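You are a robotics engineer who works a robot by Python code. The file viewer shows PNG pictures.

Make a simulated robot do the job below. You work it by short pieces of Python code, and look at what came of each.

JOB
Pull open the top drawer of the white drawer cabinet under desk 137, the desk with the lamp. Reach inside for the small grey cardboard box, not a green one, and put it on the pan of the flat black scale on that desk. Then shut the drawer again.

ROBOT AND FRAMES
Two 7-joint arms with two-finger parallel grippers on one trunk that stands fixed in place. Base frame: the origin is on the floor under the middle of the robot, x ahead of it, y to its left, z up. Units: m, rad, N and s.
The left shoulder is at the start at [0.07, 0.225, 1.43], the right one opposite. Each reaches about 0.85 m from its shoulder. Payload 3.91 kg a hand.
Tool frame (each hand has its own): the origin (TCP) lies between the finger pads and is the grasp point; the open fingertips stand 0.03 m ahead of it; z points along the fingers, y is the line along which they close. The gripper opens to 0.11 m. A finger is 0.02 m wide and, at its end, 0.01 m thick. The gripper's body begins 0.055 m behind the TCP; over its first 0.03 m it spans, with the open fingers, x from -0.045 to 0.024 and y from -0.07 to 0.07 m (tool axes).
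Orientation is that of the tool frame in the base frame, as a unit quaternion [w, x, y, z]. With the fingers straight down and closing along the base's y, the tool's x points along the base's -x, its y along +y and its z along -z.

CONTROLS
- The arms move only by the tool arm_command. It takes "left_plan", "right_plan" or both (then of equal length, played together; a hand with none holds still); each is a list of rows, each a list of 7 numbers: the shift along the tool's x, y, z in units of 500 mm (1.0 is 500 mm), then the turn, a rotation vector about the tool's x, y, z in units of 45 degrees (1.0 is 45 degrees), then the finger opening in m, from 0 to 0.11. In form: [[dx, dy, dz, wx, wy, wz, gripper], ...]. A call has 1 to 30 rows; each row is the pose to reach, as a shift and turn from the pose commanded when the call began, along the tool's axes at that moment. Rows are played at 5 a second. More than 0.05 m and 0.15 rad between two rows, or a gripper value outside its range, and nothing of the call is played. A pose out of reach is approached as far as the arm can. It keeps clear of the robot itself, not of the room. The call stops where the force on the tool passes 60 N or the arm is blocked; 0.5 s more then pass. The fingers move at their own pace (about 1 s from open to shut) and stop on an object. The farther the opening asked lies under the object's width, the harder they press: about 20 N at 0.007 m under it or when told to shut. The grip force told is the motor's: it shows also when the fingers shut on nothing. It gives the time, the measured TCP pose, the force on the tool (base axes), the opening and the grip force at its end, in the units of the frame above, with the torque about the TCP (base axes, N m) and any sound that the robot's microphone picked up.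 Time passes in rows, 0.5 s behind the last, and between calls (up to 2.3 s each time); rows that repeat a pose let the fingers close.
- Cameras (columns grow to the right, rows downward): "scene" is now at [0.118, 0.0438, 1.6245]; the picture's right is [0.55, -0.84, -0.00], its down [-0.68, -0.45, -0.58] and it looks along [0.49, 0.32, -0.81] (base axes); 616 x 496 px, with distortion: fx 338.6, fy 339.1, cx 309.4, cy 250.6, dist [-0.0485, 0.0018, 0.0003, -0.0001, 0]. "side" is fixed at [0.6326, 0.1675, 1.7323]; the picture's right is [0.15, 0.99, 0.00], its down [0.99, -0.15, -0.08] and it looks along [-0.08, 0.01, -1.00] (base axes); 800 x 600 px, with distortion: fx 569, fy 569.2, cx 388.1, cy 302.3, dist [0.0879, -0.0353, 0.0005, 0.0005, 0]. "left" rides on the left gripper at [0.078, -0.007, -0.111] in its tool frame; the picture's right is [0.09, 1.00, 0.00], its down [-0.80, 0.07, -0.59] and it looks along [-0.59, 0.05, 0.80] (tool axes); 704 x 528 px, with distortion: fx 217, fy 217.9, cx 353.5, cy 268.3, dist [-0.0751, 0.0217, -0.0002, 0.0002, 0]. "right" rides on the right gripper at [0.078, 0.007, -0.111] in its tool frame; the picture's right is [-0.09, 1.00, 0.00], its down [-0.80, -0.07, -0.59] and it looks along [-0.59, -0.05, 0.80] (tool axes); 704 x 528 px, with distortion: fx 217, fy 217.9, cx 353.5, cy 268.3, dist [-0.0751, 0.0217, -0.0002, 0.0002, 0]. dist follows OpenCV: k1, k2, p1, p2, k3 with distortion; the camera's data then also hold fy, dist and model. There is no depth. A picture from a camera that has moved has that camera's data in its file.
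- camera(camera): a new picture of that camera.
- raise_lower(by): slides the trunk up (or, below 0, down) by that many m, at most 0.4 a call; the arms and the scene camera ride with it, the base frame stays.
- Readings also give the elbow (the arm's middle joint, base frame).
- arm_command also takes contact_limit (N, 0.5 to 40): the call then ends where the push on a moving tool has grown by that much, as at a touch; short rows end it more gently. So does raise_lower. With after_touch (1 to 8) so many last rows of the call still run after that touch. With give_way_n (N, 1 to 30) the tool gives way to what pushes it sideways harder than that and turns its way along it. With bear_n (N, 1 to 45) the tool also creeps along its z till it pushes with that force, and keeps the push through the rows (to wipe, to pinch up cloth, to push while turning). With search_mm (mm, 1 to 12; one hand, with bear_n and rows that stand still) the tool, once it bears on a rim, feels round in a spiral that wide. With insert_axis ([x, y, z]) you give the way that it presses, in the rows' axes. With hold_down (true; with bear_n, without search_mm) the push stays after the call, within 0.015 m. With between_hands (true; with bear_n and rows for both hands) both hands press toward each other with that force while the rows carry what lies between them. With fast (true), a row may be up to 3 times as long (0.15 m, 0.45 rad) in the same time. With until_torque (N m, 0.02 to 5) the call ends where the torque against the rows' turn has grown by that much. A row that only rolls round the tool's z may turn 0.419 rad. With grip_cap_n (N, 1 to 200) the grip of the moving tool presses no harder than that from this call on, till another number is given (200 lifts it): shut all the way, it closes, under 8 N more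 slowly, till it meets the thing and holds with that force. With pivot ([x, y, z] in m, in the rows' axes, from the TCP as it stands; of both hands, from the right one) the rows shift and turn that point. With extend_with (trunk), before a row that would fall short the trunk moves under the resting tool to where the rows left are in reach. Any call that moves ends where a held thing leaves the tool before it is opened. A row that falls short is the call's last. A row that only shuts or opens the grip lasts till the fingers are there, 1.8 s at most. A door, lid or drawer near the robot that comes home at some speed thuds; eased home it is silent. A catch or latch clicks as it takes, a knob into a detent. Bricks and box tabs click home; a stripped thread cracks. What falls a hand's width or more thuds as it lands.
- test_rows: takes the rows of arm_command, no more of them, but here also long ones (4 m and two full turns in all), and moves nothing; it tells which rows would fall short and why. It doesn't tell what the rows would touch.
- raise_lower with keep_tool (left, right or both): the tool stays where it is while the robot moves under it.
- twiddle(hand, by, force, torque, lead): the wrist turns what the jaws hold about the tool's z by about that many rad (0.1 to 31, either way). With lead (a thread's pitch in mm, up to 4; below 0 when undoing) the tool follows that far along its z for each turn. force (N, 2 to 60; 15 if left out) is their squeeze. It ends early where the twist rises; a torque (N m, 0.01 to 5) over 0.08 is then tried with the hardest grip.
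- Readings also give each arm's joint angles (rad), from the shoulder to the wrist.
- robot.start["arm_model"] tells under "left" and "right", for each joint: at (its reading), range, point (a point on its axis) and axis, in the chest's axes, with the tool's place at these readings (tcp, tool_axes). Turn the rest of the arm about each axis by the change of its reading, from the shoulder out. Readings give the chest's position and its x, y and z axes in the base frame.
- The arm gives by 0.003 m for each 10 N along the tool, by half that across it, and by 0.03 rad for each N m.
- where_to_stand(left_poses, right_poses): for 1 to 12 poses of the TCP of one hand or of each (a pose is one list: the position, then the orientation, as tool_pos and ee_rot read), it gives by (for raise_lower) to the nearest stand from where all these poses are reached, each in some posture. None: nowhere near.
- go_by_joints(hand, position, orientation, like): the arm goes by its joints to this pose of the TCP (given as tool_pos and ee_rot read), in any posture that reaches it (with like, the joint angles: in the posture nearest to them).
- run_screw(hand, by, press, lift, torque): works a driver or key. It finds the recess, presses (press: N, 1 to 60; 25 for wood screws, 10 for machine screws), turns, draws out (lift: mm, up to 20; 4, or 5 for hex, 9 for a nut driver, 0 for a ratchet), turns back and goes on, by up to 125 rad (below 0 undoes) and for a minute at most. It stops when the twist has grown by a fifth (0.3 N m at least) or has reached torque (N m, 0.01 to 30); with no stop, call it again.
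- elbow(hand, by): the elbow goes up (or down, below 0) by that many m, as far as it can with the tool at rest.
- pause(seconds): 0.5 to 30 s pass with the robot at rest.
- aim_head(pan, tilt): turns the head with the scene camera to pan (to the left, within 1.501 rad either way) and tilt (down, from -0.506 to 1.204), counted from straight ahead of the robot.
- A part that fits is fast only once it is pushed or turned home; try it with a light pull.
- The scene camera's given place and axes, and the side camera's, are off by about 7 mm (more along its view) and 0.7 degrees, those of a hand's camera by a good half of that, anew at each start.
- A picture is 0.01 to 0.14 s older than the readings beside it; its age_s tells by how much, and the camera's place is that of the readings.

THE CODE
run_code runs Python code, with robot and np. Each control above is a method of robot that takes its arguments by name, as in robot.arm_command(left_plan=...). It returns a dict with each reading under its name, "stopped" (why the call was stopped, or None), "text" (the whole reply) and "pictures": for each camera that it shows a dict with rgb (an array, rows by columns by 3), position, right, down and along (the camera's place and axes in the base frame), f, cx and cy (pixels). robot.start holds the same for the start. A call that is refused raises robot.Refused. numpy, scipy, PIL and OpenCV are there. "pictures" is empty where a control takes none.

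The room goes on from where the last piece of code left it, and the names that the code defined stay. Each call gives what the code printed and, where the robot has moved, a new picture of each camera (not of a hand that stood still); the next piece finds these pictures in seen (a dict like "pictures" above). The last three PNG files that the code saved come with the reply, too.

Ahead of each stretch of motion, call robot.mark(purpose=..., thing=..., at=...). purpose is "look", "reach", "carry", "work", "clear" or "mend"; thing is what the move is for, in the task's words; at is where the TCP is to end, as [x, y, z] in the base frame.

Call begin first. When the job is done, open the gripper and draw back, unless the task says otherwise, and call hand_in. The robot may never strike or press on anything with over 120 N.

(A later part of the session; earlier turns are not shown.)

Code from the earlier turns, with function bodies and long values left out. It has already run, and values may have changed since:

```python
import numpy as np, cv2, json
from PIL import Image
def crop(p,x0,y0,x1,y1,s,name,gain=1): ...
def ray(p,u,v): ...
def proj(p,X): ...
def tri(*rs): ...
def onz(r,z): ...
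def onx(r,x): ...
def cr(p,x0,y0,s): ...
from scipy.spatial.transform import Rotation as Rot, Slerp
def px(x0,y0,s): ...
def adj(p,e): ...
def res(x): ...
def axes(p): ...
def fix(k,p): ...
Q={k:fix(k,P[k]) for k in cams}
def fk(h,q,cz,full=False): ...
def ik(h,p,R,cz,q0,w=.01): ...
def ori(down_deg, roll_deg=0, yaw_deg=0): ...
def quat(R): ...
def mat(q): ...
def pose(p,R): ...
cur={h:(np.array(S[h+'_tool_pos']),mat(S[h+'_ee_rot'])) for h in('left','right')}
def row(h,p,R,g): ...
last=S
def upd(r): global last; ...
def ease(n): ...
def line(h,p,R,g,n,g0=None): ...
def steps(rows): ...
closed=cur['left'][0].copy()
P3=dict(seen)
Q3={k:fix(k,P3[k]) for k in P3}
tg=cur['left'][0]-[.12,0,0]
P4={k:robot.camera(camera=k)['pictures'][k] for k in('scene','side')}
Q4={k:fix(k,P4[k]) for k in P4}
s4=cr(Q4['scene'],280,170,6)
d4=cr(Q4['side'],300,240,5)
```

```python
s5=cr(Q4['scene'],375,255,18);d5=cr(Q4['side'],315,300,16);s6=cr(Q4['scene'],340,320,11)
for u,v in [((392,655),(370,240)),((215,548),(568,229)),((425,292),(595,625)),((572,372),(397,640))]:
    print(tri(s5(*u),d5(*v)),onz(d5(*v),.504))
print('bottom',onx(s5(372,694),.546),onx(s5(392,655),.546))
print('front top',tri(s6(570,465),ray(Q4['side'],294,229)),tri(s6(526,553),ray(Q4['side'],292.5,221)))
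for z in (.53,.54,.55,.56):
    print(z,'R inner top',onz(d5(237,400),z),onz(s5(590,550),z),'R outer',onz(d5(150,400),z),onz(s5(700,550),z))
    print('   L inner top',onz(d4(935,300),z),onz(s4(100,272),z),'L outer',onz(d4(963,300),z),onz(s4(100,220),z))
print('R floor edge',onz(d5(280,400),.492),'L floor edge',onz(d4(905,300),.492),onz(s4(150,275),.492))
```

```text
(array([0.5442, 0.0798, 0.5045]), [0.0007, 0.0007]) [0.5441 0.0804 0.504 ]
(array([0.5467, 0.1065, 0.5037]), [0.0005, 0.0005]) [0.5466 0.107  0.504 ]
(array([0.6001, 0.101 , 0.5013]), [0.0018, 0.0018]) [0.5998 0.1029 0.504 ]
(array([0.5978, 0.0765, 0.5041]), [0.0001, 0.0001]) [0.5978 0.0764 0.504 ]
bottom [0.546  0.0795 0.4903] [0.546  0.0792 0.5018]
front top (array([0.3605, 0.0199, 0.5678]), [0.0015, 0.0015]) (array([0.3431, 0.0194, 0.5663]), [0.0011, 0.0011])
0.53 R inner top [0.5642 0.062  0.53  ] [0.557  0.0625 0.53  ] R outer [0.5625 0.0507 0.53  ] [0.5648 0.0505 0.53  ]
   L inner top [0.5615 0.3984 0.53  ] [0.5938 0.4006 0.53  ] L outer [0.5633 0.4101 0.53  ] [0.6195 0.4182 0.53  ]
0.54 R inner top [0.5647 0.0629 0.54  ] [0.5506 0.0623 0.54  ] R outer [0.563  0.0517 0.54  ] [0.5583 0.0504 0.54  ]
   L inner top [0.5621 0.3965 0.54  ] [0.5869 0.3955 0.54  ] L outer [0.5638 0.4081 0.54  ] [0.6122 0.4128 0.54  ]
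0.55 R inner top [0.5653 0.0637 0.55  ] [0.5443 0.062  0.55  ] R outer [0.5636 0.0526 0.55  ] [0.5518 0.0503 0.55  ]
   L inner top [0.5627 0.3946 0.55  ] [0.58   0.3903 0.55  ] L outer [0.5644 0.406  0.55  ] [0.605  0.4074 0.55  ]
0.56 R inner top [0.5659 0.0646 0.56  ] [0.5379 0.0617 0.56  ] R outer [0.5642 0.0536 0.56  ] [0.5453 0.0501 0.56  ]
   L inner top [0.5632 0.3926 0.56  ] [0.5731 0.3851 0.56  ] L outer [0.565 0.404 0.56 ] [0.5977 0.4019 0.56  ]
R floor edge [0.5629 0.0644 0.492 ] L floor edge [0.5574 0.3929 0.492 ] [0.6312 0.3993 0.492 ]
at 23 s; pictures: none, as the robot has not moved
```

```python
from scipy.interpolate import PchipInterpolator, CubicSpline
opened=cur['left'][0].copy();Ropen=cur['left'][1].copy()
def path(h,keys):
    # keys: (row number, position, R, grip); smooth through them
    p0,R0=cur[h];ts=[0]+[k[0] for k in keys]
    V=[np.r_[p0,0,0,0,last[h+'_finger_gap']]]+[np.r_[k[1],Rot.from_matrix(R0.T@k[2]).as_rotvec(),k[3]] for k in keys]
    W=PchipInterpolator(ts,np.array(V))(np.arange(1,ts[-1]+1))
    poses=[(w[:3],R0@Rot.from_rotvec(w[3:6]).as_matrix(),float(np.clip(w[6],0,.11))) for w in W]
    return [row(h,*q) for q in poses],poses
def grid(x,y,z,n=(4,9,4)): return np.stack(np.meshgrid(*[np.linspace(*r,k) for r,k in zip((x,y,z),n)]),-1).reshape(-1,3)
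def handpts(g):
    return np.vstack([grid((-.01,.01),(g/2,g/2+.012),(-.055,.03),(2,2,12)),grid((-.01,.01),(-g/2-.012,-g/2),(-.055,.03),(2,2,12)),grid((-.045,.024),(-.07,.07),(-.085,-.055)),grid((-.045,.035),(-.08,.08),(-.12,-.085)),grid((-.045,.045),(-.045,.045),(-.24,-.12)),grid((.055,.103),(-.032,.02),(-.135,-.088))])
obs={'front':([.336,.02,.46],[.36,.44,.578]),'bar':([.298,.144,.513],[.31,.315,.525]),'Rwall':([.36,.05,.48],[.8,.063,.543]),'Lwall':([.36,.395,.48],[.8,.408,.543]),'stuff':([.40,.14,.48],[.8,.39,.508]),'cab':([.703,.02,.578],[1.2,.44,.606]),'desk':([.678,-.9,.725],[1.4,.57,.756]),'scale':([.742,.15,.75],[.957,.31,.774])}
def clear(poses):
    out={}
    for i,(p,R,g) in enumerate(poses):
        X=handpts(g)@R.T+p
        for k,(lo,hi) in obs.items():
            dd=np.linalg.norm(np.maximum(0,np.maximum(lo-X,X-hi)),axis=1).min()
            if k not in out or dd<out[k][0]:out[k]=(round(float(dd),4),i+1)
    return out
RG=ori(48,0,-94.3);B=np.array([.572,.0916,.491])
GB=B+[0,0,.0015]-RG@[.01,0,.03];print(GB)
hov=GB+[0,.004,.04]
def mix(A,Bm,s): return A@Rot.from_rotvec(s*Rot.from_matrix(A.T@Bm).as_rotvec()).as_matrix()
keys=[(4,opened-.034*Ropen[:,2],Ropen,.038),(9,[.265,.225,.60],mix(Ropen,RG,.2),.045),(14,[.36,.19,.645],mix(Ropen,RG,.55),.06),(20,[.52,.125,.615],mix(Ropen,RG,.92),.072),(25,hov,RG,.076)]
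L,ps=path('left',keys);print(steps(L),clear([(p,R,max(g,.036)) for p,R,g in ps]))
print(robot.test_rows(left_plan=L)['text'])
RP=ori(48,0,0);PL=np.array([.857,.229,.7745])-RP@[.01,0,.03];print(PL)
ex=[row('left',GB,RG,.05),row('left',[.55,.15,.7],ori(48,0,-70),.05),row('left',[.62,.2,.85],ori(48,0,-30),.05),row('left',PL+[-.01,0,.04],RP,.05),row('left',PL,RP,.05)]
print(robot.test_rows(left_plan=L+ex)['text'])
q=np.array(last['left_joint angles'])
for p,R,g in ps[3::3]:
    q,e=ik('left',p,R,1.03,q);print(q,round(e,4),fk('left',q,1.03,1)[3])
```

```text
[0.5729 0.1042 0.5215]
(np.float64(0.03386738536605122), np.float64(0.10817962727905964)) {'front': (0.0175, 1), 'bar': (0.0056, 1), 'Rwall': (0.0143, 25), 'Lwall': (0.1281, 25), 'stuff': (0.0466, 25), 'cab': (0.0437, 25), 'desk': (0.0414, 24), 'scale': (0.1073, 24)}
every row is in reach
[0.8444 0.229  0.8035]
every row is in reach
[-0.1021  0.836  -1.6353  1.6688  1.4661 -0.1713 -0.8167] 0.0001 [0.0474 0.4352 0.8159]
[-0.0656  1.0205 -1.6623  1.9475  1.3615 -0.2328 -0.8486] 0.0003 [0.0574 0.4712 0.8572]
[ 0.0228  1.2954 -1.6393  2.246   1.0497 -0.36   -0.7148] 0.0006 [0.0714 0.5092 0.9299]
[ 0.3201  1.4928 -1.376   2.3488  0.1583 -0.4804 -0.0545] 0.002 [0.0875 0.5234 0.9912]
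[ 0.6532  1.2431 -1.2214  2.0681 -0.5757 -0.2096  0.4078] 0.0012 [0.1454 0.5039 0.9441]
[ 0.8934  0.8567 -1.2475  1.5293 -0.9128  0.1189  0.4204] 0.0009 [0.2388 0.4402 0.9037]
[ 1.0144  0.6038 -1.3417  1.0931 -1.0074  0.3194  0.3071] 0.0009 [0.292  0.3802 0.8986]
[ 1.0834  0.3781 -1.517   0.6885 -0.9883  0.5377  0.2135] 0.0014 [0.3239 0.3181 0.8979]
at 23 s; pictures: scene, side
```

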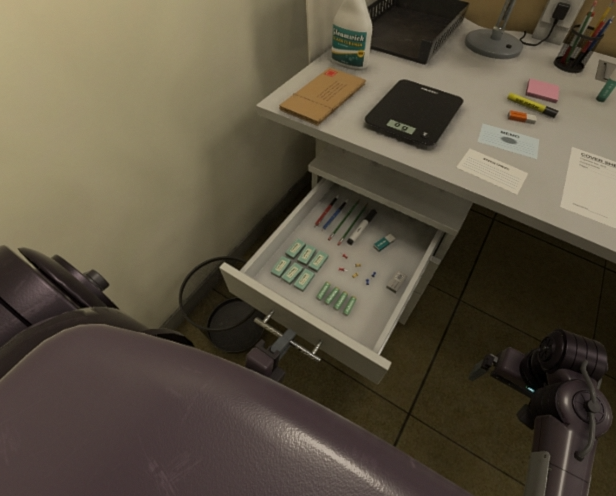

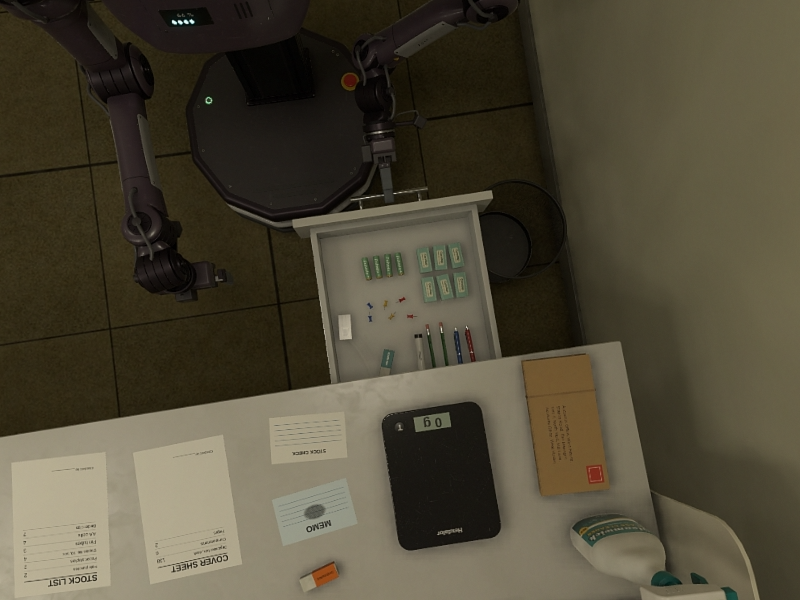

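```python
robot.mark(purpose='clear',thing='handle of the top drawer',at=[float(v) for v in opened])
upd(robot.arm_command(left_plan=[[0,0,0,0,0,0,.036]]))
keys=[(3,opened-.034*Ropen[:,2],Ropen,.036),(8,[.265,.225,.60],mix(Ropen,RG,.2),.045),(13,[.36,.19,.645],mix(Ropen,RG,.55),.06),(19,[.52,.125,.615],mix(Ropen,RG,.92),.078),(24,hov,RG,.078)]
L,ps=path('left',keys);print(steps(L),clear(ps))
t=robot.test_rows(left_plan=L)['text'];print(t)
if t.startswith('every') and last['left_finger_gap']>.03:
    robot.mark(purpose='reach',thing='small grey cardboard box',at=[float(v) for v in hov])
    upd(robot.arm_command(left_plan=L))
```

```text
time_s: 23.5
left_tool_pos: [0.2896, 0.2279, 0.5194]
left_ee_rot: [0.408, 0.579, 0.578, 0.406]
left_ft_force: [0.3, -0.2, -1.2]
left_mean force: [1.74, -0.01, -2.09]
left_torque: [0.02, -0.02, 0.02]
left_finger_gap: 0.0359
left_gripper_force: 0.0
left_joint angles: [-0.04, 0.82, -1.623, 1.625, 1.407, -0.213, -0.782]
left_elbow: [0.0605, 0.4361, 0.8113]
right_tool_pos: [0.4402, -0.1909, 0.5529]
right_ee_rot: [-0.001, 0.001, 1.0, 0.0]
right_ft_force: [-0.6, -0.4, -1.0]
right_mean force: [0.09, 0.1, -0.16]
right_torque: [-0.02, -0.01, 0.01]
right_finger_gap: 0.1099
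right_gripper_force: 0.0
right_joint angles: [-0.031, -0.01, -0.059, 1.698, -0.12, -1.67, 0.18]
right_elbow: [0.0814, -0.2199, 0.7303]
left joints allow a turn about the tool's z of: [2.094, -4.712]
trunk travel left (down, up): [-0.525, 0.415]
chest position: [0.0007, 0.0017, 1.0289]
chest axes: [[1.0, 0.0002, -0.002], [-0.0002, 1.0, -0.0007], [0.002, 0.0007, 1.0]]
head pan, tilt: [0.579, 0.949]
(np.float64(0.03386738536605119), np.float64(0.10817962727905964)) {'front': (0.0185, 13), 'bar': (0.0034, 1), 'Rwall': (0.0142, 24), 'Lwall': (0.1281, 24), 'stuff': (0.0466, 24), 'cab': (0.0437, 24), 'desk': (0.0414, 23), 'scale': (0.1073, 23)}
every row is in reach
time_s: 29.5
left_tool_pos: [0.5739, 0.1076, 0.562]
left_ee_rot: [0.243, 0.683, 0.636, -0.263]
left_ft_force: [0.0, -0.8, -0.2]
left_torque: [0.03, 0.03, 0.01]
left_finger_gap: 0.0775
left_gripper_force: 0.1
left_joint angles: [1.004, 0.312, -1.164, 0.541, -1.21, 0.297, -0.04]
left_elbow: [0.3182, 0.2994, 0.8802]
right_tool_pos: [0.4402, -0.1912, 0.5529]
right_ee_rot: [-0.002, 0.001, 1.0, 0.0]
right_ft_force: [-1.3, 0.1, 0.1]
right_torque: [0.01, 0.01, -0.03]
right_finger_gap: 0.1099
right_gripper_force: 0.1
right_joint angles: [-0.035, -0.01, -0.059, 1.707, -0.12, -1.67, 0.18]
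right_elbow: [0.0786, -0.2195, 0.7298]
left joints allow a turn about the tool's z of: [4.189, -3.491]
trunk travel left (down, up): [-0.525, 0.415]
chest position: [0.0045, 0.0011, 1.0305]
chest axes: [[1.0, 0.0, -0.004], [0.0, 1.0, -0.0004], [0.004, 0.0004, 1.0]]
head pan, tilt: [0.579, 0.949]
at 30 s; pictures: scene, left, side
```

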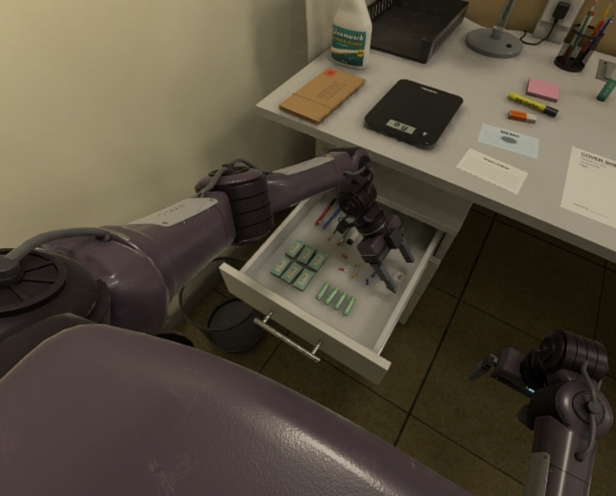

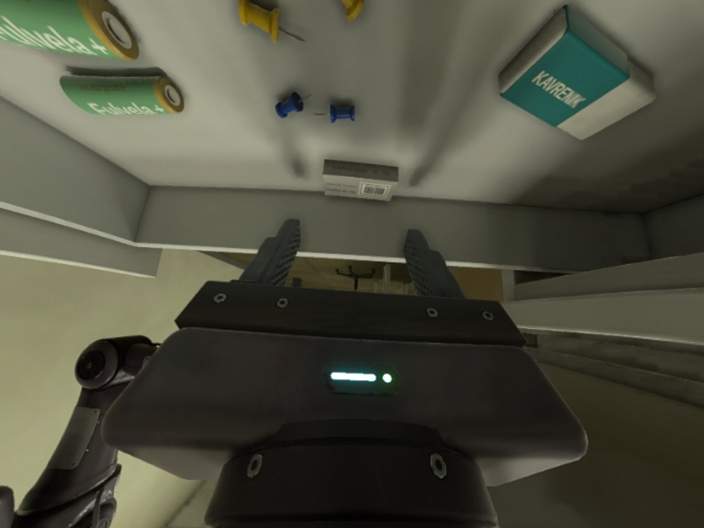

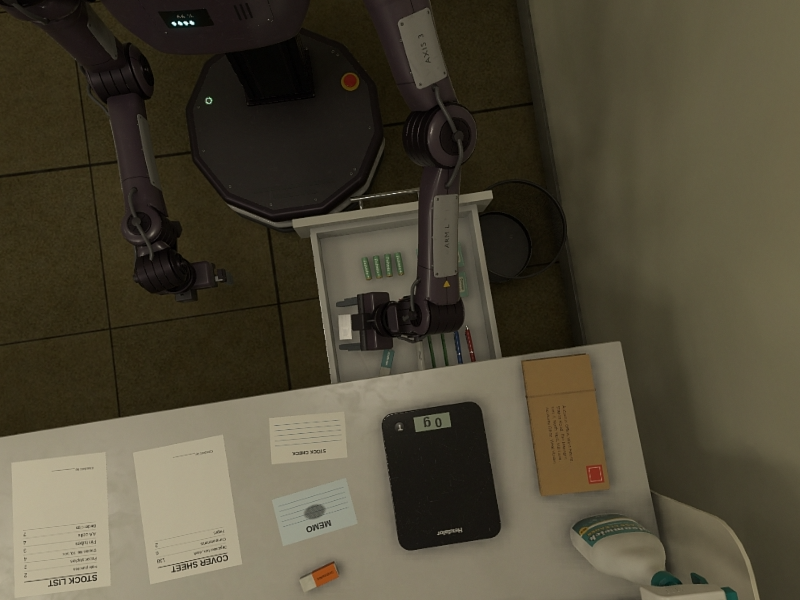

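```python
P5=dict(seen);Q5={k:fix(k,P5[k]) for k in P5}
p,R=cur['left'];g=last['left_finger_gap']
tips=np.array([[sx*.01,sy*g/2,.03] for sx in(1,-1) for sy in(1,-1)])@R.T+p
def over(k,x0,y0,x1,y1,s,name,X,PP,QQ,gain=1.5):
    im=cv2.resize(np.clip(PP[k]['rgb'][y0:y1,x0:x1]*gain,0,255).astype(np.uint8),None,fx=s,fy=s,interpolation=cv2.INTER_CUBIC)
    for C,col in((QQ[k],(255,0,0)),(PP[k],(0,255,0))):
        for u,v in proj(C,X):cv2.circle(im,(int((u-x0+.5)*s),int((v-y0+.5)*s)),3,col,-1)
    Image.fromarray(im).save(name)
over('left',260,90,450,270,6,'a.png',tips,P5,Q5,1.8)
over('side',315,285,395,360,12,'b.png',tips,P5,Q5)
over('scene',365,235,435,305,12,'c.png',tips,P5,Q5,1.8)
print(tips)
```

```text
[[0.6116 0.0922 0.5329]
 [0.5343 0.0978 0.5331]
 [0.6105 0.0774 0.5463]
 [0.5332 0.083  0.5465]]
at 30 s; pictures: a.png, b.png, c.png
```

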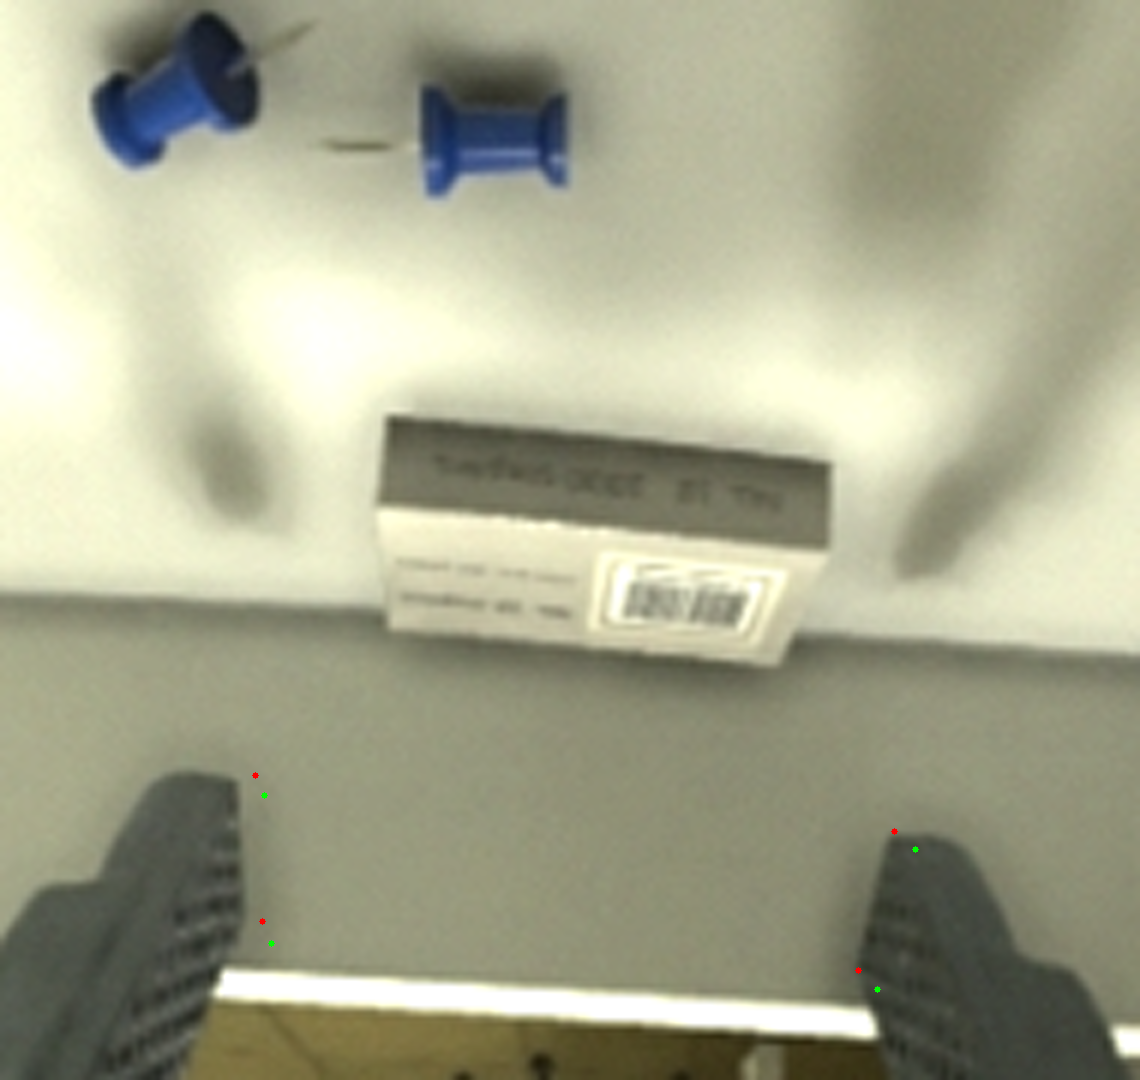

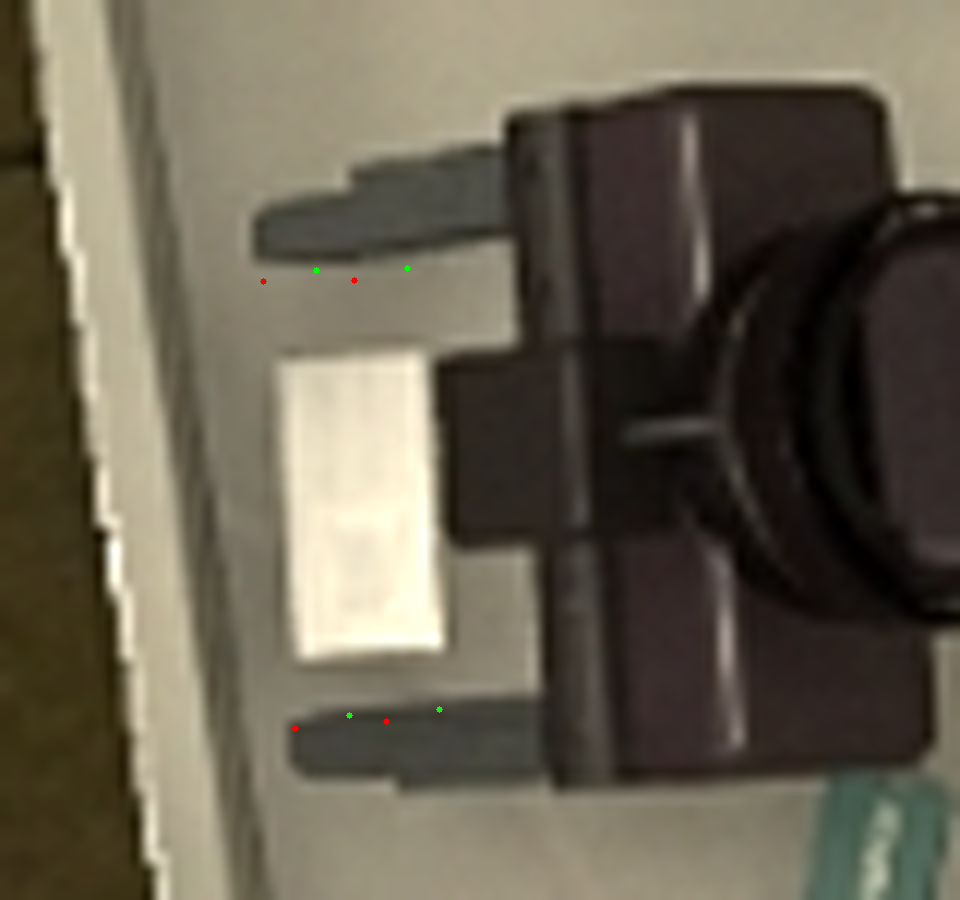

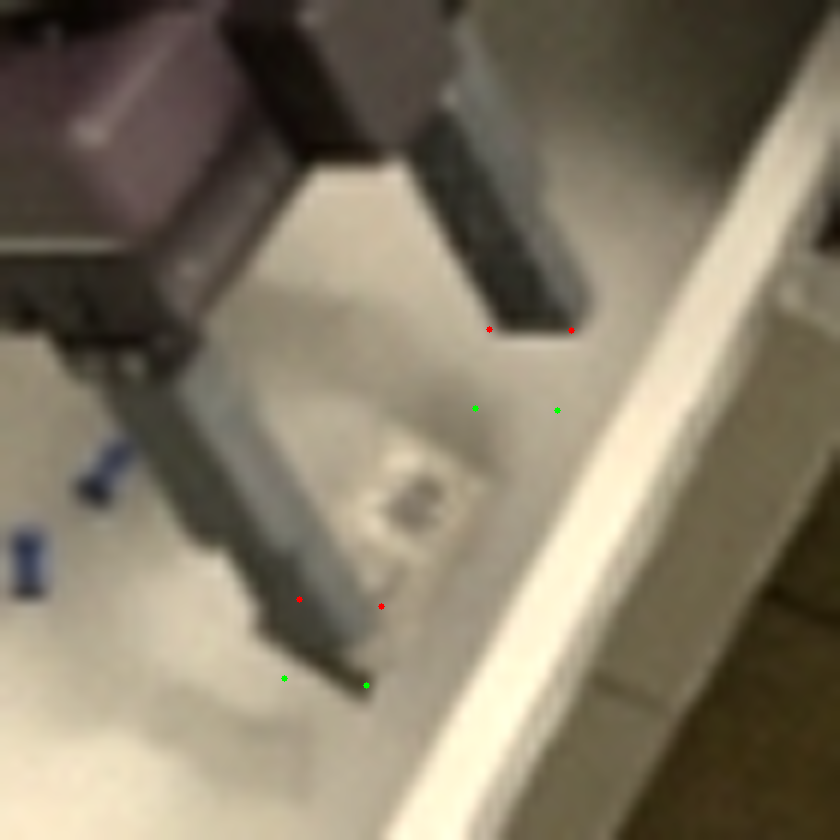

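```python
l5=cr(Q5['left'],260,90,6)
for n,u,v in [('top nearL',(377,505),(568,229)),('top farL',(829,548),(595,625)),('top nearR',(389,630),(370,240)),('top farR',(780,666),(397,640)),('bot nearL',(386,414),(568,229)),('bot farL',(833,462),(595,625))]:
    print(n,tri(l5(*u),d5(*v)))
print('pin',tri(l5(495,140),d4(350,394)))
for nm,uv in(('wall bottom',(200,600)),('wall top',(550,988))):
    o,dd=l5(*uv);print(nm,o+dd*(.063-o[1])/dd[1])
```

```text
top nearL (array([0.5468, 0.1069, 0.5022]), [0.0003, 0.0003])
top farL (array([0.6004, 0.103 , 0.5019]), [0.0006, 0.0006])
top nearR (array([0.5445, 0.0803, 0.503 ]), [0.0005, 0.0005])
top farR (array([0.5985, 0.0764, 0.5029]), [0.0007, 0.0007])
bot nearL (array([0.5461, 0.1062, 0.489 ]), [0.0006, 0.0006])
bot farL (array([0.6004, 0.1024, 0.4896]), [0.001, 0.001])
pin (array([0.5622, 0.1471, 0.4919]), [0.0002, 0.0002])
wall bottom [0.512  0.063  0.4894]
wall top [0.57   0.063  0.5475]
at 30 s; pictures: none, as the robot has not moved
```

```python
B=np.array([.5733,.0916,.4893]);GB=B+[0,0,.002]-RG@[.01,0,.03];print(GB)
L=line('left',GB,RG,.078,5)
t=robot.test_rows(left_plan=L)['text'];print(t)
if t.startswith('every'):
    robot.mark(purpose='reach',thing='small grey cardboard box',at=[float(v) for v in GB])
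    r=upd(robot.arm_command(left_plan=L,contact_limit=6))
    if not r['stopped'] and np.linalg.norm(cur['left'][0]-GB)<.004:
        upd(robot.arm_command(left_plan=[[0,0,0,0,0,0,0]],grip_cap_n=10))
```

```text
[0.5742 0.1042 0.5203]
every row is in reach
time_s: 31.7
left_tool_pos: [0.5755, 0.1043, 0.5201]
left_ee_rot: [0.241, 0.687, 0.632, -0.266]
left_ft_force: [-0.7, 0.4, 0.7]
left_torque: [-0.02, 0.02, 0.0]
left_finger_gap: 0.0775
left_gripper_force: 0.1
left_joint angles: [1.063, 0.122, -1.681, 0.239, -0.974, 0.766, 0.101]
left_elbow: [0.3313, 0.2409, 0.879]
right_tool_pos: [0.4403, -0.1914, 0.5529]
right_ee_rot: [-0.002, 0.001, 1.0, 0.0]
right_ft_force: [-0.2, -0.6, -1.3]
right_torque: [0.0, -0.01, 0.02]
right_finger_gap: 0.1099
right_gripper_force: 0.0
right_joint angles: [-0.035, -0.01, -0.059, 1.707, -0.12, -1.67, 0.18]
right_elbow: [0.0816, -0.2178, 0.732]
left joints allow a turn about the tool's z of: [4.189, -2.967]
trunk travel left (down, up): [-0.525, 0.415]
chest position: [0.0046, 0.0007, 1.0305]
chest axes: [[1.0, 0.0, -0.0041], [0.0, 1.0, 0.0], [0.0041, 0.0, 1.0]]
head pan, tilt: [0.579, 0.949]
time_s: 33.8
left_tool_pos: [0.5738, 0.1042, 0.521]
left_ee_rot: [0.241, 0.685, 0.635, -0.263]
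left_ft_force: [0.0, 0.8, -0.5]
left_mean force: [-0.2, 0.14, 0.21]
left_torque: [-0.01, -0.01, -0.01]
left_finger_gap: 0.0532
left_gripper_force: 8.7
left_joint angles: [1.059, 0.127, -1.635, 0.241, -1.002, 0.726, 0.07]
left_elbow: [0.3313, 0.2423, 0.8836]
right_tool_pos: [0.4403, -0.1914, 0.553]
right_ee_rot: [-0.001, 0.001, 1.0, 0.0]
right_ft_force: [-0.8, 0.3, -0.1]
right_mean force: [0.13, 0.01, -0.05]
right_torque: [0.01, 0.03, 0.0]
right_finger_gap: 0.1099
right_gripper_force: 0.1
right_joint angles: [-0.035, -0.01, -0.059, 1.707, -0.12, -1.672, 0.18]
right_elbow: [0.0776, -0.2206, 0.7292]
left joints allow a turn about the tool's z of: [4.189, -2.967]
trunk travel left (down, up): [-0.525, 0.415]
chest position: [0.0046, 0.0008, 1.0305]
chest axes: [[1.0, 0.0, -0.004], [0.0, 1.0, -0.0001], [0.004, 0.0001, 1.0]]
head pan, tilt: [0.579, 0.949]
at 34 s; pictures: scene, left, side
```

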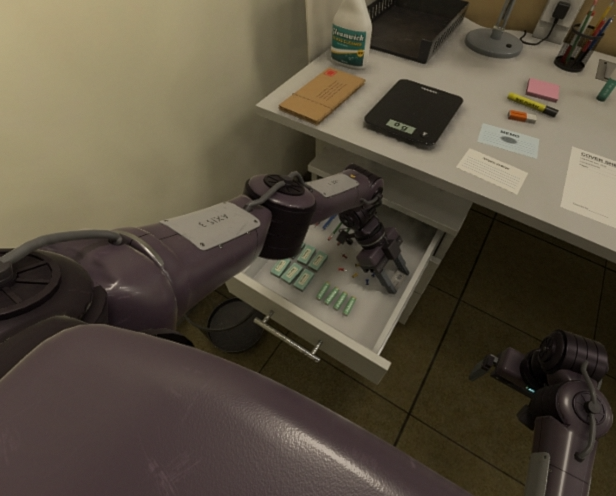

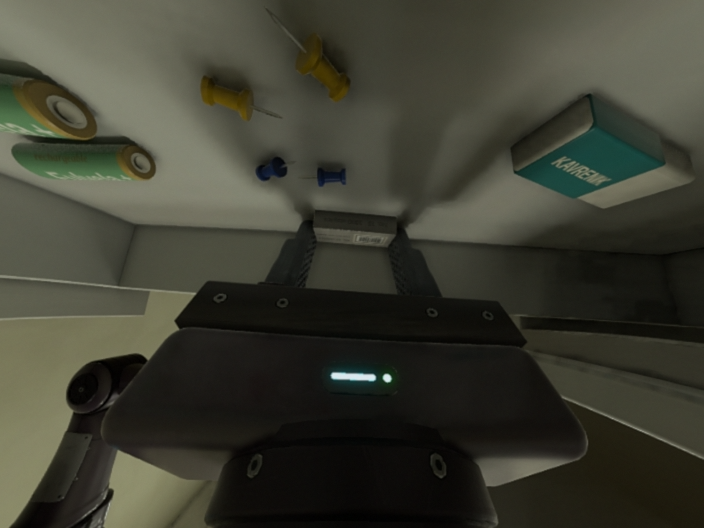

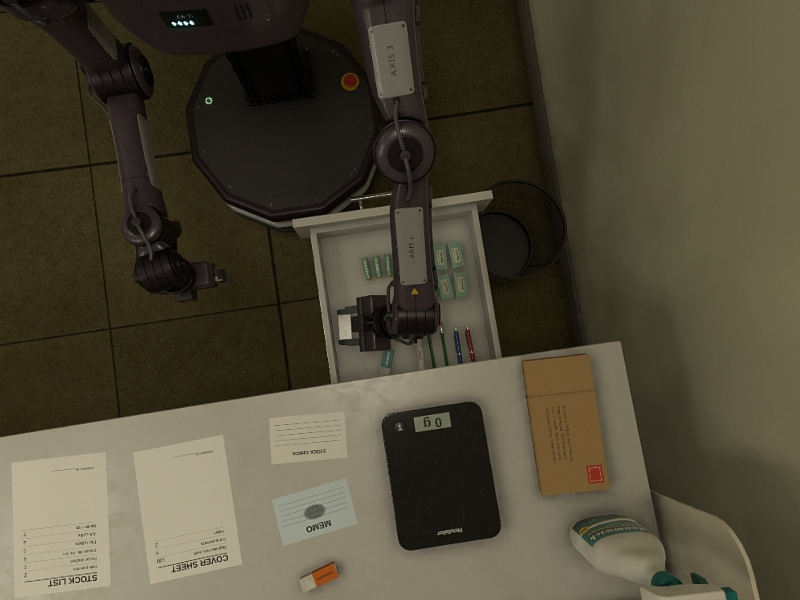

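```python
P6=dict(seen);Q6={k:fix(k,P6[k]) for k in P6}
grasp=cur['left']
crop(P6['scene'],355,70,475,160,9,'a.png',1.9)
sdq=cr(Q['side'],340,320,4)
for n,uv in(('near',(365,347)),('far',(440,897)),('R',(200,640)),('L',(607,600)),('disp far',(374,438))):print(n,onz(sdq(*uv),.773))
PL=np.array([.858,.229,.773+.0027])-RP@[.01,0,.03];hov2=PL+[-.003,0,.025]
keys=[(5,[.565,.112,.60],ori(48,0,-92),0),(11,[.555,.16,.76],ori(48,0,-58),0),(16,[.62,.205,.855],ori(48,0,-25),0),(22,[.785,.228,.86],ori(48,0,-2),0),(26,hov2,RP,0)]
L,ps=path('left',keys);L=[r[:6]+[0.] for r in L]
print(steps(L),clear([(p,R,.054) for p,R,g in ps]))
print(robot.test_rows(left_plan=L+[row('left',PL,RP,0),row('left',PL-[0,0,.008],RP,0)])['text'])
```

```text
near [0.7372 0.2306 0.773 ]
far [0.9558 0.2259 0.773 ]
R [0.8431 0.1453 0.773 ]
L [0.852  0.3123 0.773 ]
disp far [0.7742 0.2285 0.773 ]
(np.float64(0.032056715100925025), np.float64(0.12599402866726797)) {'front': (0.1361, 3), 'bar': (0.1947, 1), 'Rwall': (0.0113, 1), 'Lwall': (0.1236, 1), 'stuff': (0.0218, 1), 'cab': (0.043, 1), 'desk': (0.0319, 5), 'scale': (0.0267, 26)}
every row is in reach
at 34 s; pictures: scene, side, a.png
```

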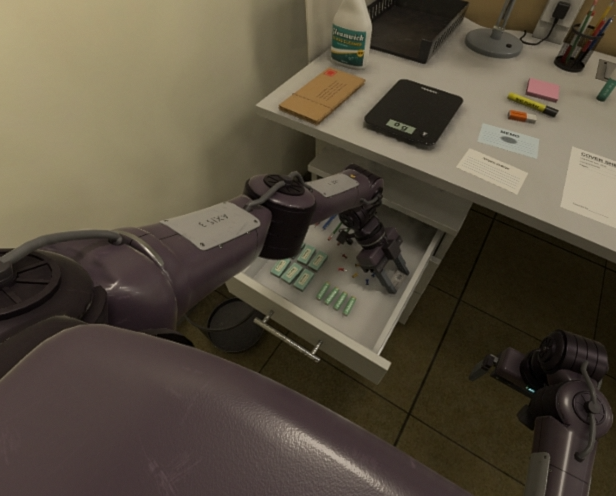

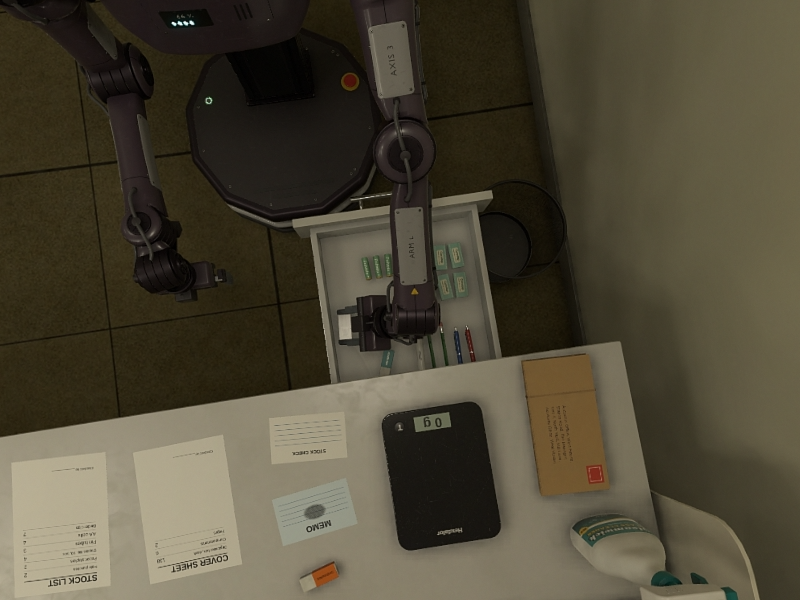

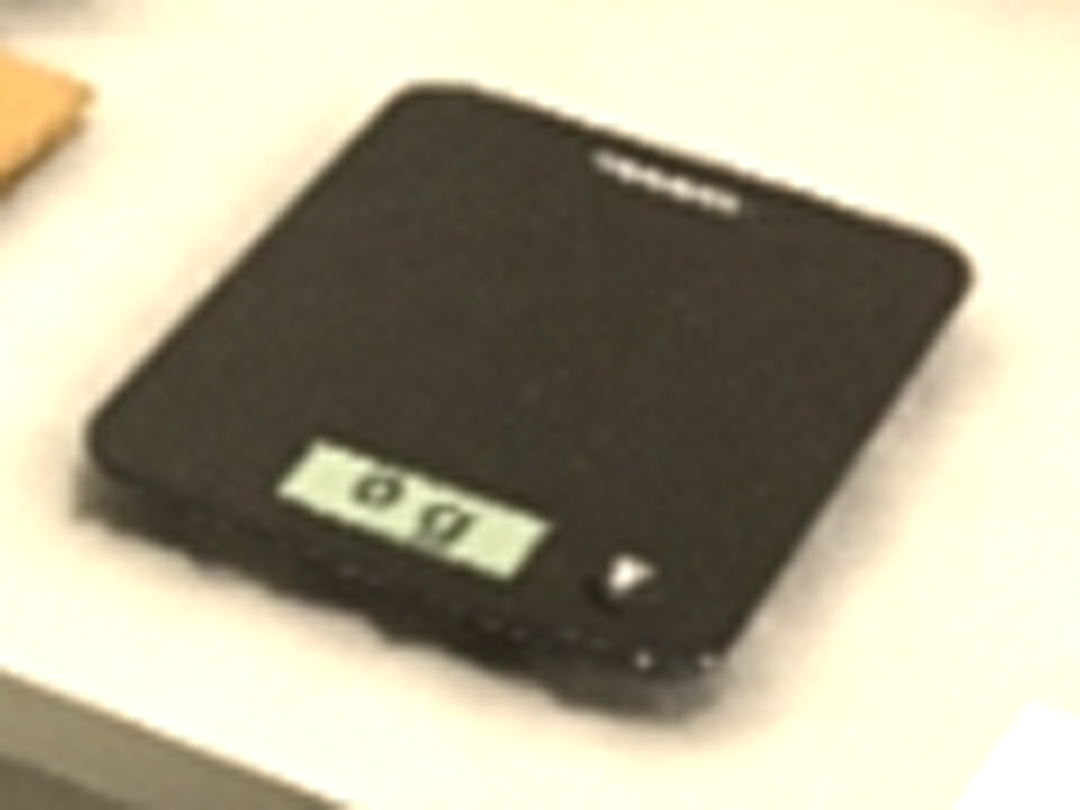

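```python
s7=cr(Q6['scene'],355,70,9)
print(tri(s7(320,440),sdq(445,427)),tri(s7(553,521),sdq(303,449)),tri(s7(511,581),sdq(294,388)),tri(s7(274,494),sdq(438,367)),tri(s7(667,183),sdq(440,846)))
keys=[(5,[.552,.114,.595],ori(48,0,-91),0),(11,[.545,.16,.76],ori(48,0,-58),0),(16,[.615,.205,.855],ori(48,0,-25),0),(22,[.785,.228,.86],ori(48,0,-2),0),(26,hov2,RP,0)]
L,ps=path('left',keys);L=[r[:6]+[0.] for r in L]
print(steps(L),clear([(p,R,.054) for p,R,g in ps]))
t=robot.test_rows(left_plan=L+[row('left',PL,RP,0)])['text'];print(t)
if t.startswith('every'):
    robot.mark(purpose='carry',thing='small grey cardboard box',at=[float(v) for v in PL])
    upd(robot.arm_command(left_plan=L))
```

```text
(array([0.7743, 0.2579, 0.7727]), [0.0003, 0.0003]) (array([0.7746, 0.1974, 0.773 ]), [0.0014, 0.0014]) (array([0.75  , 0.1975, 0.7708]), [0.0015, 0.0015]) (array([0.7501, 0.259 , 0.7709]), [0.0005, 0.0005]) (array([0.9369, 0.229 , 0.7721]), [0.0001, 0.0001])
(np.float64(0.032998922253281944), np.float64(0.12480206771181442)) {'front': (0.1238, 4), 'bar': (0.1883, 3), 'Rwall': (0.0114, 1), 'Lwall': (0.1233, 1), 'stuff': (0.0202, 1), 'cab': (0.047, 1), 'desk': (0.0447, 26), 'scale': (0.0267, 26)}
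every row is in reach
time_s: 40.3
left_tool_pos: [0.8415, 0.2281, 0.831]
left_ee_rot: [0.359, 0.001, 0.933, 0.001]
left_ft_force: [0.1, -0.5, 0.2]
left_torque: [0.02, 0.0, -0.04]
left_finger_gap: 0.0532
left_gripper_force: 9.3
left_joint angles: [1.449, 0.169, -0.862, 0.281, -0.744, -0.55, 1.112]
left_elbow: [0.3667, 0.2616, 1.0074]
right_tool_pos: [0.4403, -0.1912, 0.5529]
right_ee_rot: [-0.002, 0.001, 1.0, 0.0]
right_ft_force: [-0.6, 0.0, 0.2]
right_torque: [-0.01, 0.0, -0.01]
right_finger_gap: 0.1099
right_gripper_force: 0.1
right_joint angles: [-0.037, -0.01, -0.059, 1.709, -0.12, -1.67, 0.18]
right_elbow: [0.0806, -0.2206, 0.7322]
left joints allow a turn about the tool's z of: [4.189, -4.189]
trunk travel left (down, up): [-0.525, 0.415]
chest position: [0.0049, 0.0004, 1.03]
chest axes: [[1.0, 0.0, -0.0045], [0.0, 1.0, -0.0004], [0.0045, 0.0004, 1.0]]
head pan, tilt: [0.579, 0.949]
at 40 s; pictures: scene, left, side
```

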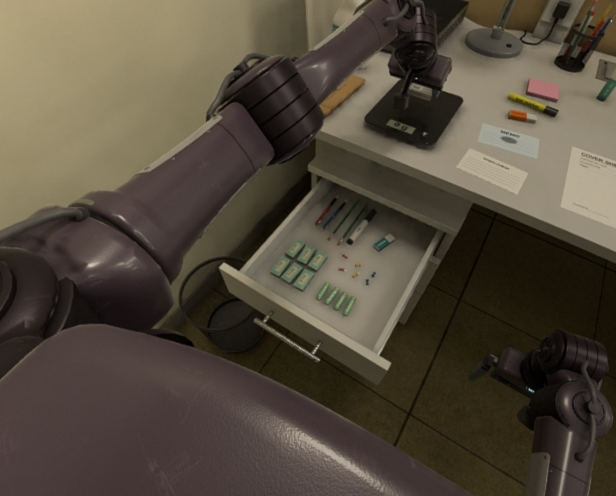

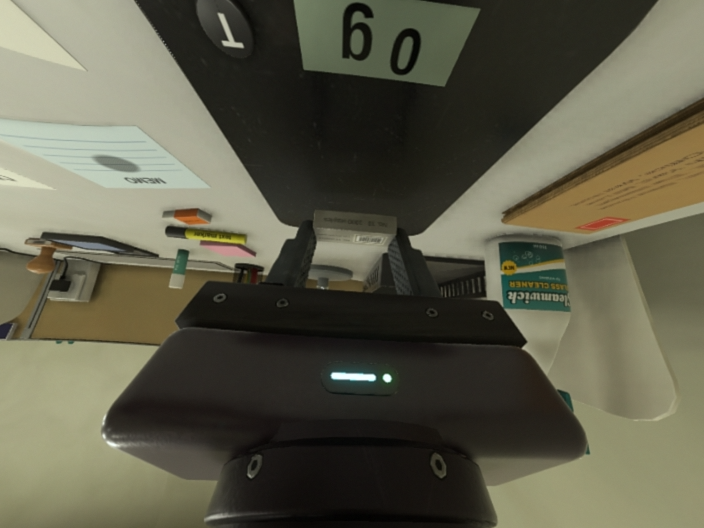

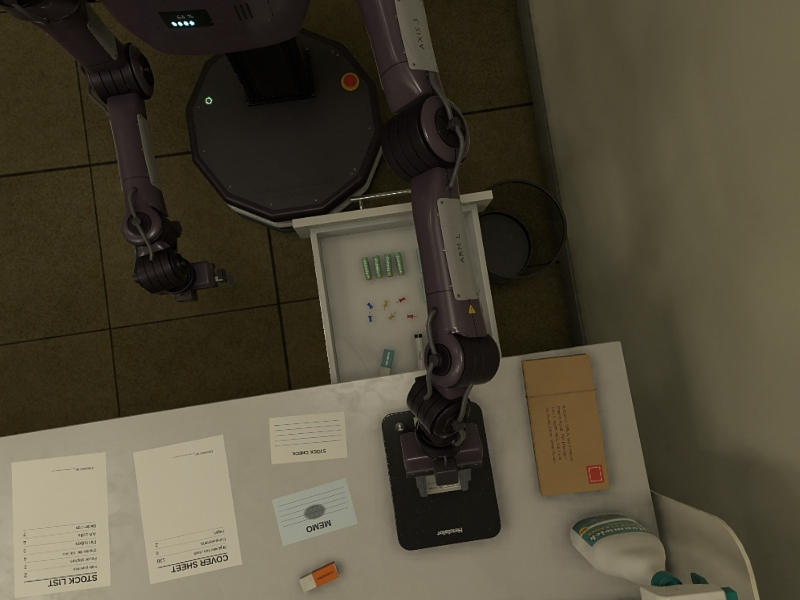

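```python
P7=dict(seen);Q7={k:fix(k,P7[k]) for k in P7}
print(tri(ray(Q7['left'],444.5,86),sdq(445,427)),tri(ray(Q7['left'],303,69),sdq(303,449)),tri(ray(Q7['left'],480,9),sdq(438,367)))
```

```text
(array([0.7743, 0.2595, 0.7687]), [0.001, 0.001]) (array([0.7753, 0.1991, 0.7668]), [0.0001, 0.0001]) (array([0.75  , 0.2599, 0.7689]), [0.0003, 0.0003])
at 40 s; pictures: none, as the robot has not moved
```

```python
PL=np.array([.845,.2285,.798])
zs=[.824,.817,.811,.807,.804,.802,.8005,.799,.798]
L=[row('left',[min(.845,.8415+.0012*(i+1)),.2285,z],RP,0) for i,z in enumerate(zs)]
t=robot.test_rows(left_plan=L)['text'];print(t)
if t.startswith('every'):
    robot.mark(purpose='carry',thing='small grey cardboard box',at=[float(v) for v in PL])
    upd(robot.arm_command(left_plan=L,contact_limit=2.5))
```

```text
every row is in reach
time_s: 42.6
left_tool_pos: [0.8442, 0.2286, 0.7983]
left_ee_rot: [0.361, -0.001, 0.933, -0.002]
left_ft_force: [0.1, -0.1, 0.7]
left_torque: [0.03, -0.01, 0.0]
left_finger_gap: 0.0532
left_gripper_force: 9.3
left_joint angles: [1.333, 0.15, -0.59, 0.305, -0.56, -0.668, 0.819]
left_elbow: [0.363, 0.2606, 0.9757]
right_tool_pos: [0.4403, -0.1912, 0.5529]
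right_ee_rot: [-0.001, 0.001, 1.0, 0.0]
right_ft_force: [0.1, 0.8, -0.1]
right_torque: [0.0, 0.0, 0.02]
right_finger_gap: 0.1099
right_gripper_force: 0.0
right_joint angles: [-0.037, -0.01, -0.059, 1.707, -0.12, -1.67, 0.18]
right_elbow: [0.0806, -0.2206, 0.7322]
left joints allow a turn about the tool's z of: [3.84, -3.84]
trunk travel left (down, up): [-0.525, 0.415]
chest position: [0.0048, 0.0003, 1.0304]
chest axes: [[1.0, 0.0, -0.0045], [0.0, 1.0, -0.0002], [0.0045, 0.0002, 1.0]]
head pan, tilt: [0.579, 0.949]
at 43 s; pictures: scene, left, side
```

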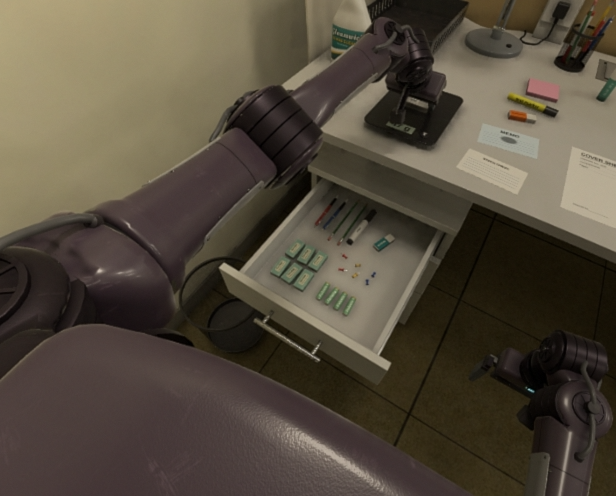

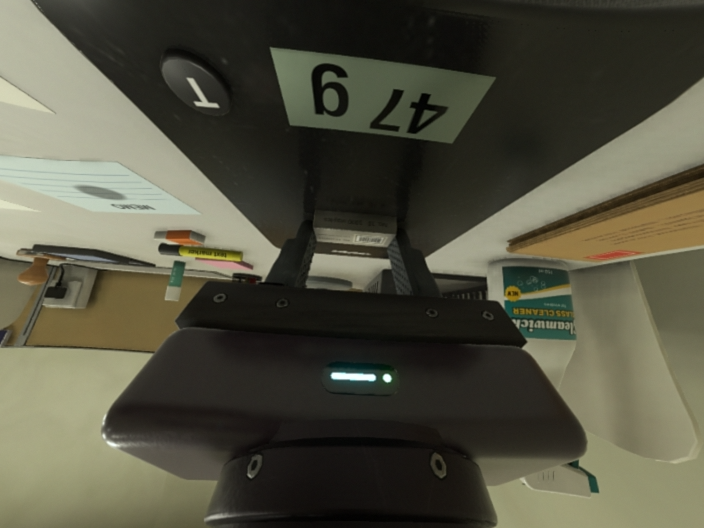

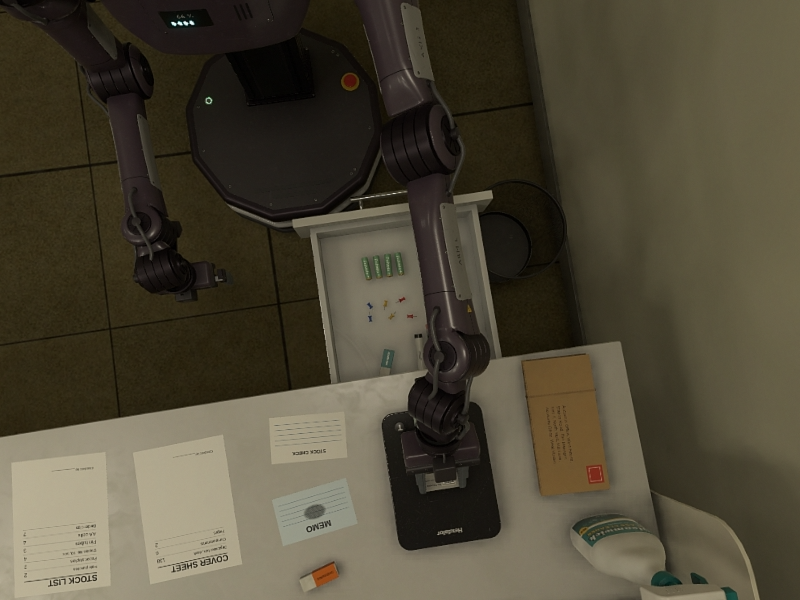

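```python
p=cur['left'][0].copy()
robot.mark(purpose='clear',thing='small grey cardboard box',at=[float(v) for v in p])
upd(robot.arm_command(left_plan=[[0,0,0,0,0,0,.078]],grip_cap_n=200))
pre2=opened-.042*Ropen[:,2]
keys=[(4,[.80,.2286,.85],RP,.078),(10,[.60,.2286,.845],mix(RP,Ropen,.2),.07),(19,[.33,.2286,.675],mix(RP,Ropen,.78),.045),(23,[.255,.2286,.585],mix(RP,Ropen,.97),.038),(26,pre2,Ropen,.036)]
L,ps=path('left',keys);print(steps(L),clear(ps))
t=robot.test_rows(left_plan=L+[row('left',opened,Ropen,.036),row('left',closed,Ropen,.036)])['text'];print(t)
if t.startswith('every') and last['left_finger_gap']>.07:
    robot.mark(purpose='reach',thing='handle of the top drawer',at=[float(v) for v in pre2])
    upd(robot.arm_command(left_plan=L))
```

```text
time_s: 43.6
left_tool_pos: [0.8444, 0.2301, 0.7975]
left_ee_rot: [0.36, -0.001, 0.933, -0.002]
left_ft_force: [-0.5, 0.7, -0.4]
left_mean force: [0.32, 0.04, 0.28]
left_torque: [-0.02, 0.0, 0.03]
left_finger_gap: 0.0784
left_gripper_force: 0.0
left_joint angles: [1.342, 0.141, -0.585, 0.279, -0.55, -0.661, 0.803]
left_elbow: [0.368, 0.2576, 0.9774]
right_tool_pos: [0.4403, -0.1913, 0.553]
right_ee_rot: [-0.001, 0.001, 1.0, 0.0]
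right_ft_force: [-0.1, 0.7, 0.5]
right_mean force: [0.06, 0.2, -0.11]
right_torque: [0.0, 0.01, 0.03]
right_finger_gap: 0.1099
right_gripper_force: 0.1
right_joint angles: [-0.037, -0.009, -0.059, 1.707, -0.12, -1.67, 0.18]
right_elbow: [0.0806, -0.2206, 0.7322]
left joints allow a turn about the tool's z of: [3.84, -3.84]
trunk travel left (down, up): [-0.525, 0.415]
chest position: [0.0048, 0.0003, 1.0304]
chest axes: [[1.0, 0.0, -0.0044], [0.0, 1.0, -0.0003], [0.0044, 0.0003, 1.0]]
head pan, tilt: [0.579, 0.949]
(np.float64(0.03883498301353722), np.float64(0.11806089341438082)) {'front': (0.0351, 20), 'bar': (0.0201, 26), 'Rwall': (0.169, 20), 'Lwall': (0.1714, 26), 'stuff': (0.1181, 26), 'cab': (0.181, 1), 'desk': (0.031, 1), 'scale': (0.013, 1)}
every row is in reach
time_s: 51.1
left_tool_pos: [0.2514, 0.2286, 0.5347]
left_ee_rot: [0.408, 0.579, 0.579, 0.404]
left_ft_force: [0.2, 0.8, 0.0]
left_torque: [0.01, -0.04, 0.0]
left_finger_gap: 0.0364
left_gripper_force: 0.1
left_joint angles: [-0.478, 0.805, -1.147, 1.742, 1.229, 0.038, -0.925]
left_elbow: [-0.023, 0.4287, 0.8297]
right_tool_pos: [0.4402, -0.1911, 0.553]
right_ee_rot: [-0.002, 0.001, 1.0, 0.0]
right_ft_force: [0.5, -0.5, -0.9]
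right_torque: [0.01, 0.01, 0.0]
right_finger_gap: 0.1099
right_gripper_force: 0.1
right_joint angles: [-0.03, -0.01, -0.059, 1.698, -0.12, -1.67, 0.18]
right_elbow: [0.0806, -0.2223, 0.7288]
left joints allow a turn about the tool's z of: [2.094, -4.712]
trunk travel left (down, up): [-0.525, 0.415]
chest position: [0.0015, -0.0001, 1.0293]
chest axes: [[1.0, 0.0, -0.0016], [0.0, 1.0, -0.0007], [0.0016, 0.0007, 1.0]]
head pan, tilt: [0.579, 0.949]
at 51 s; pictures: scene, left, side
```

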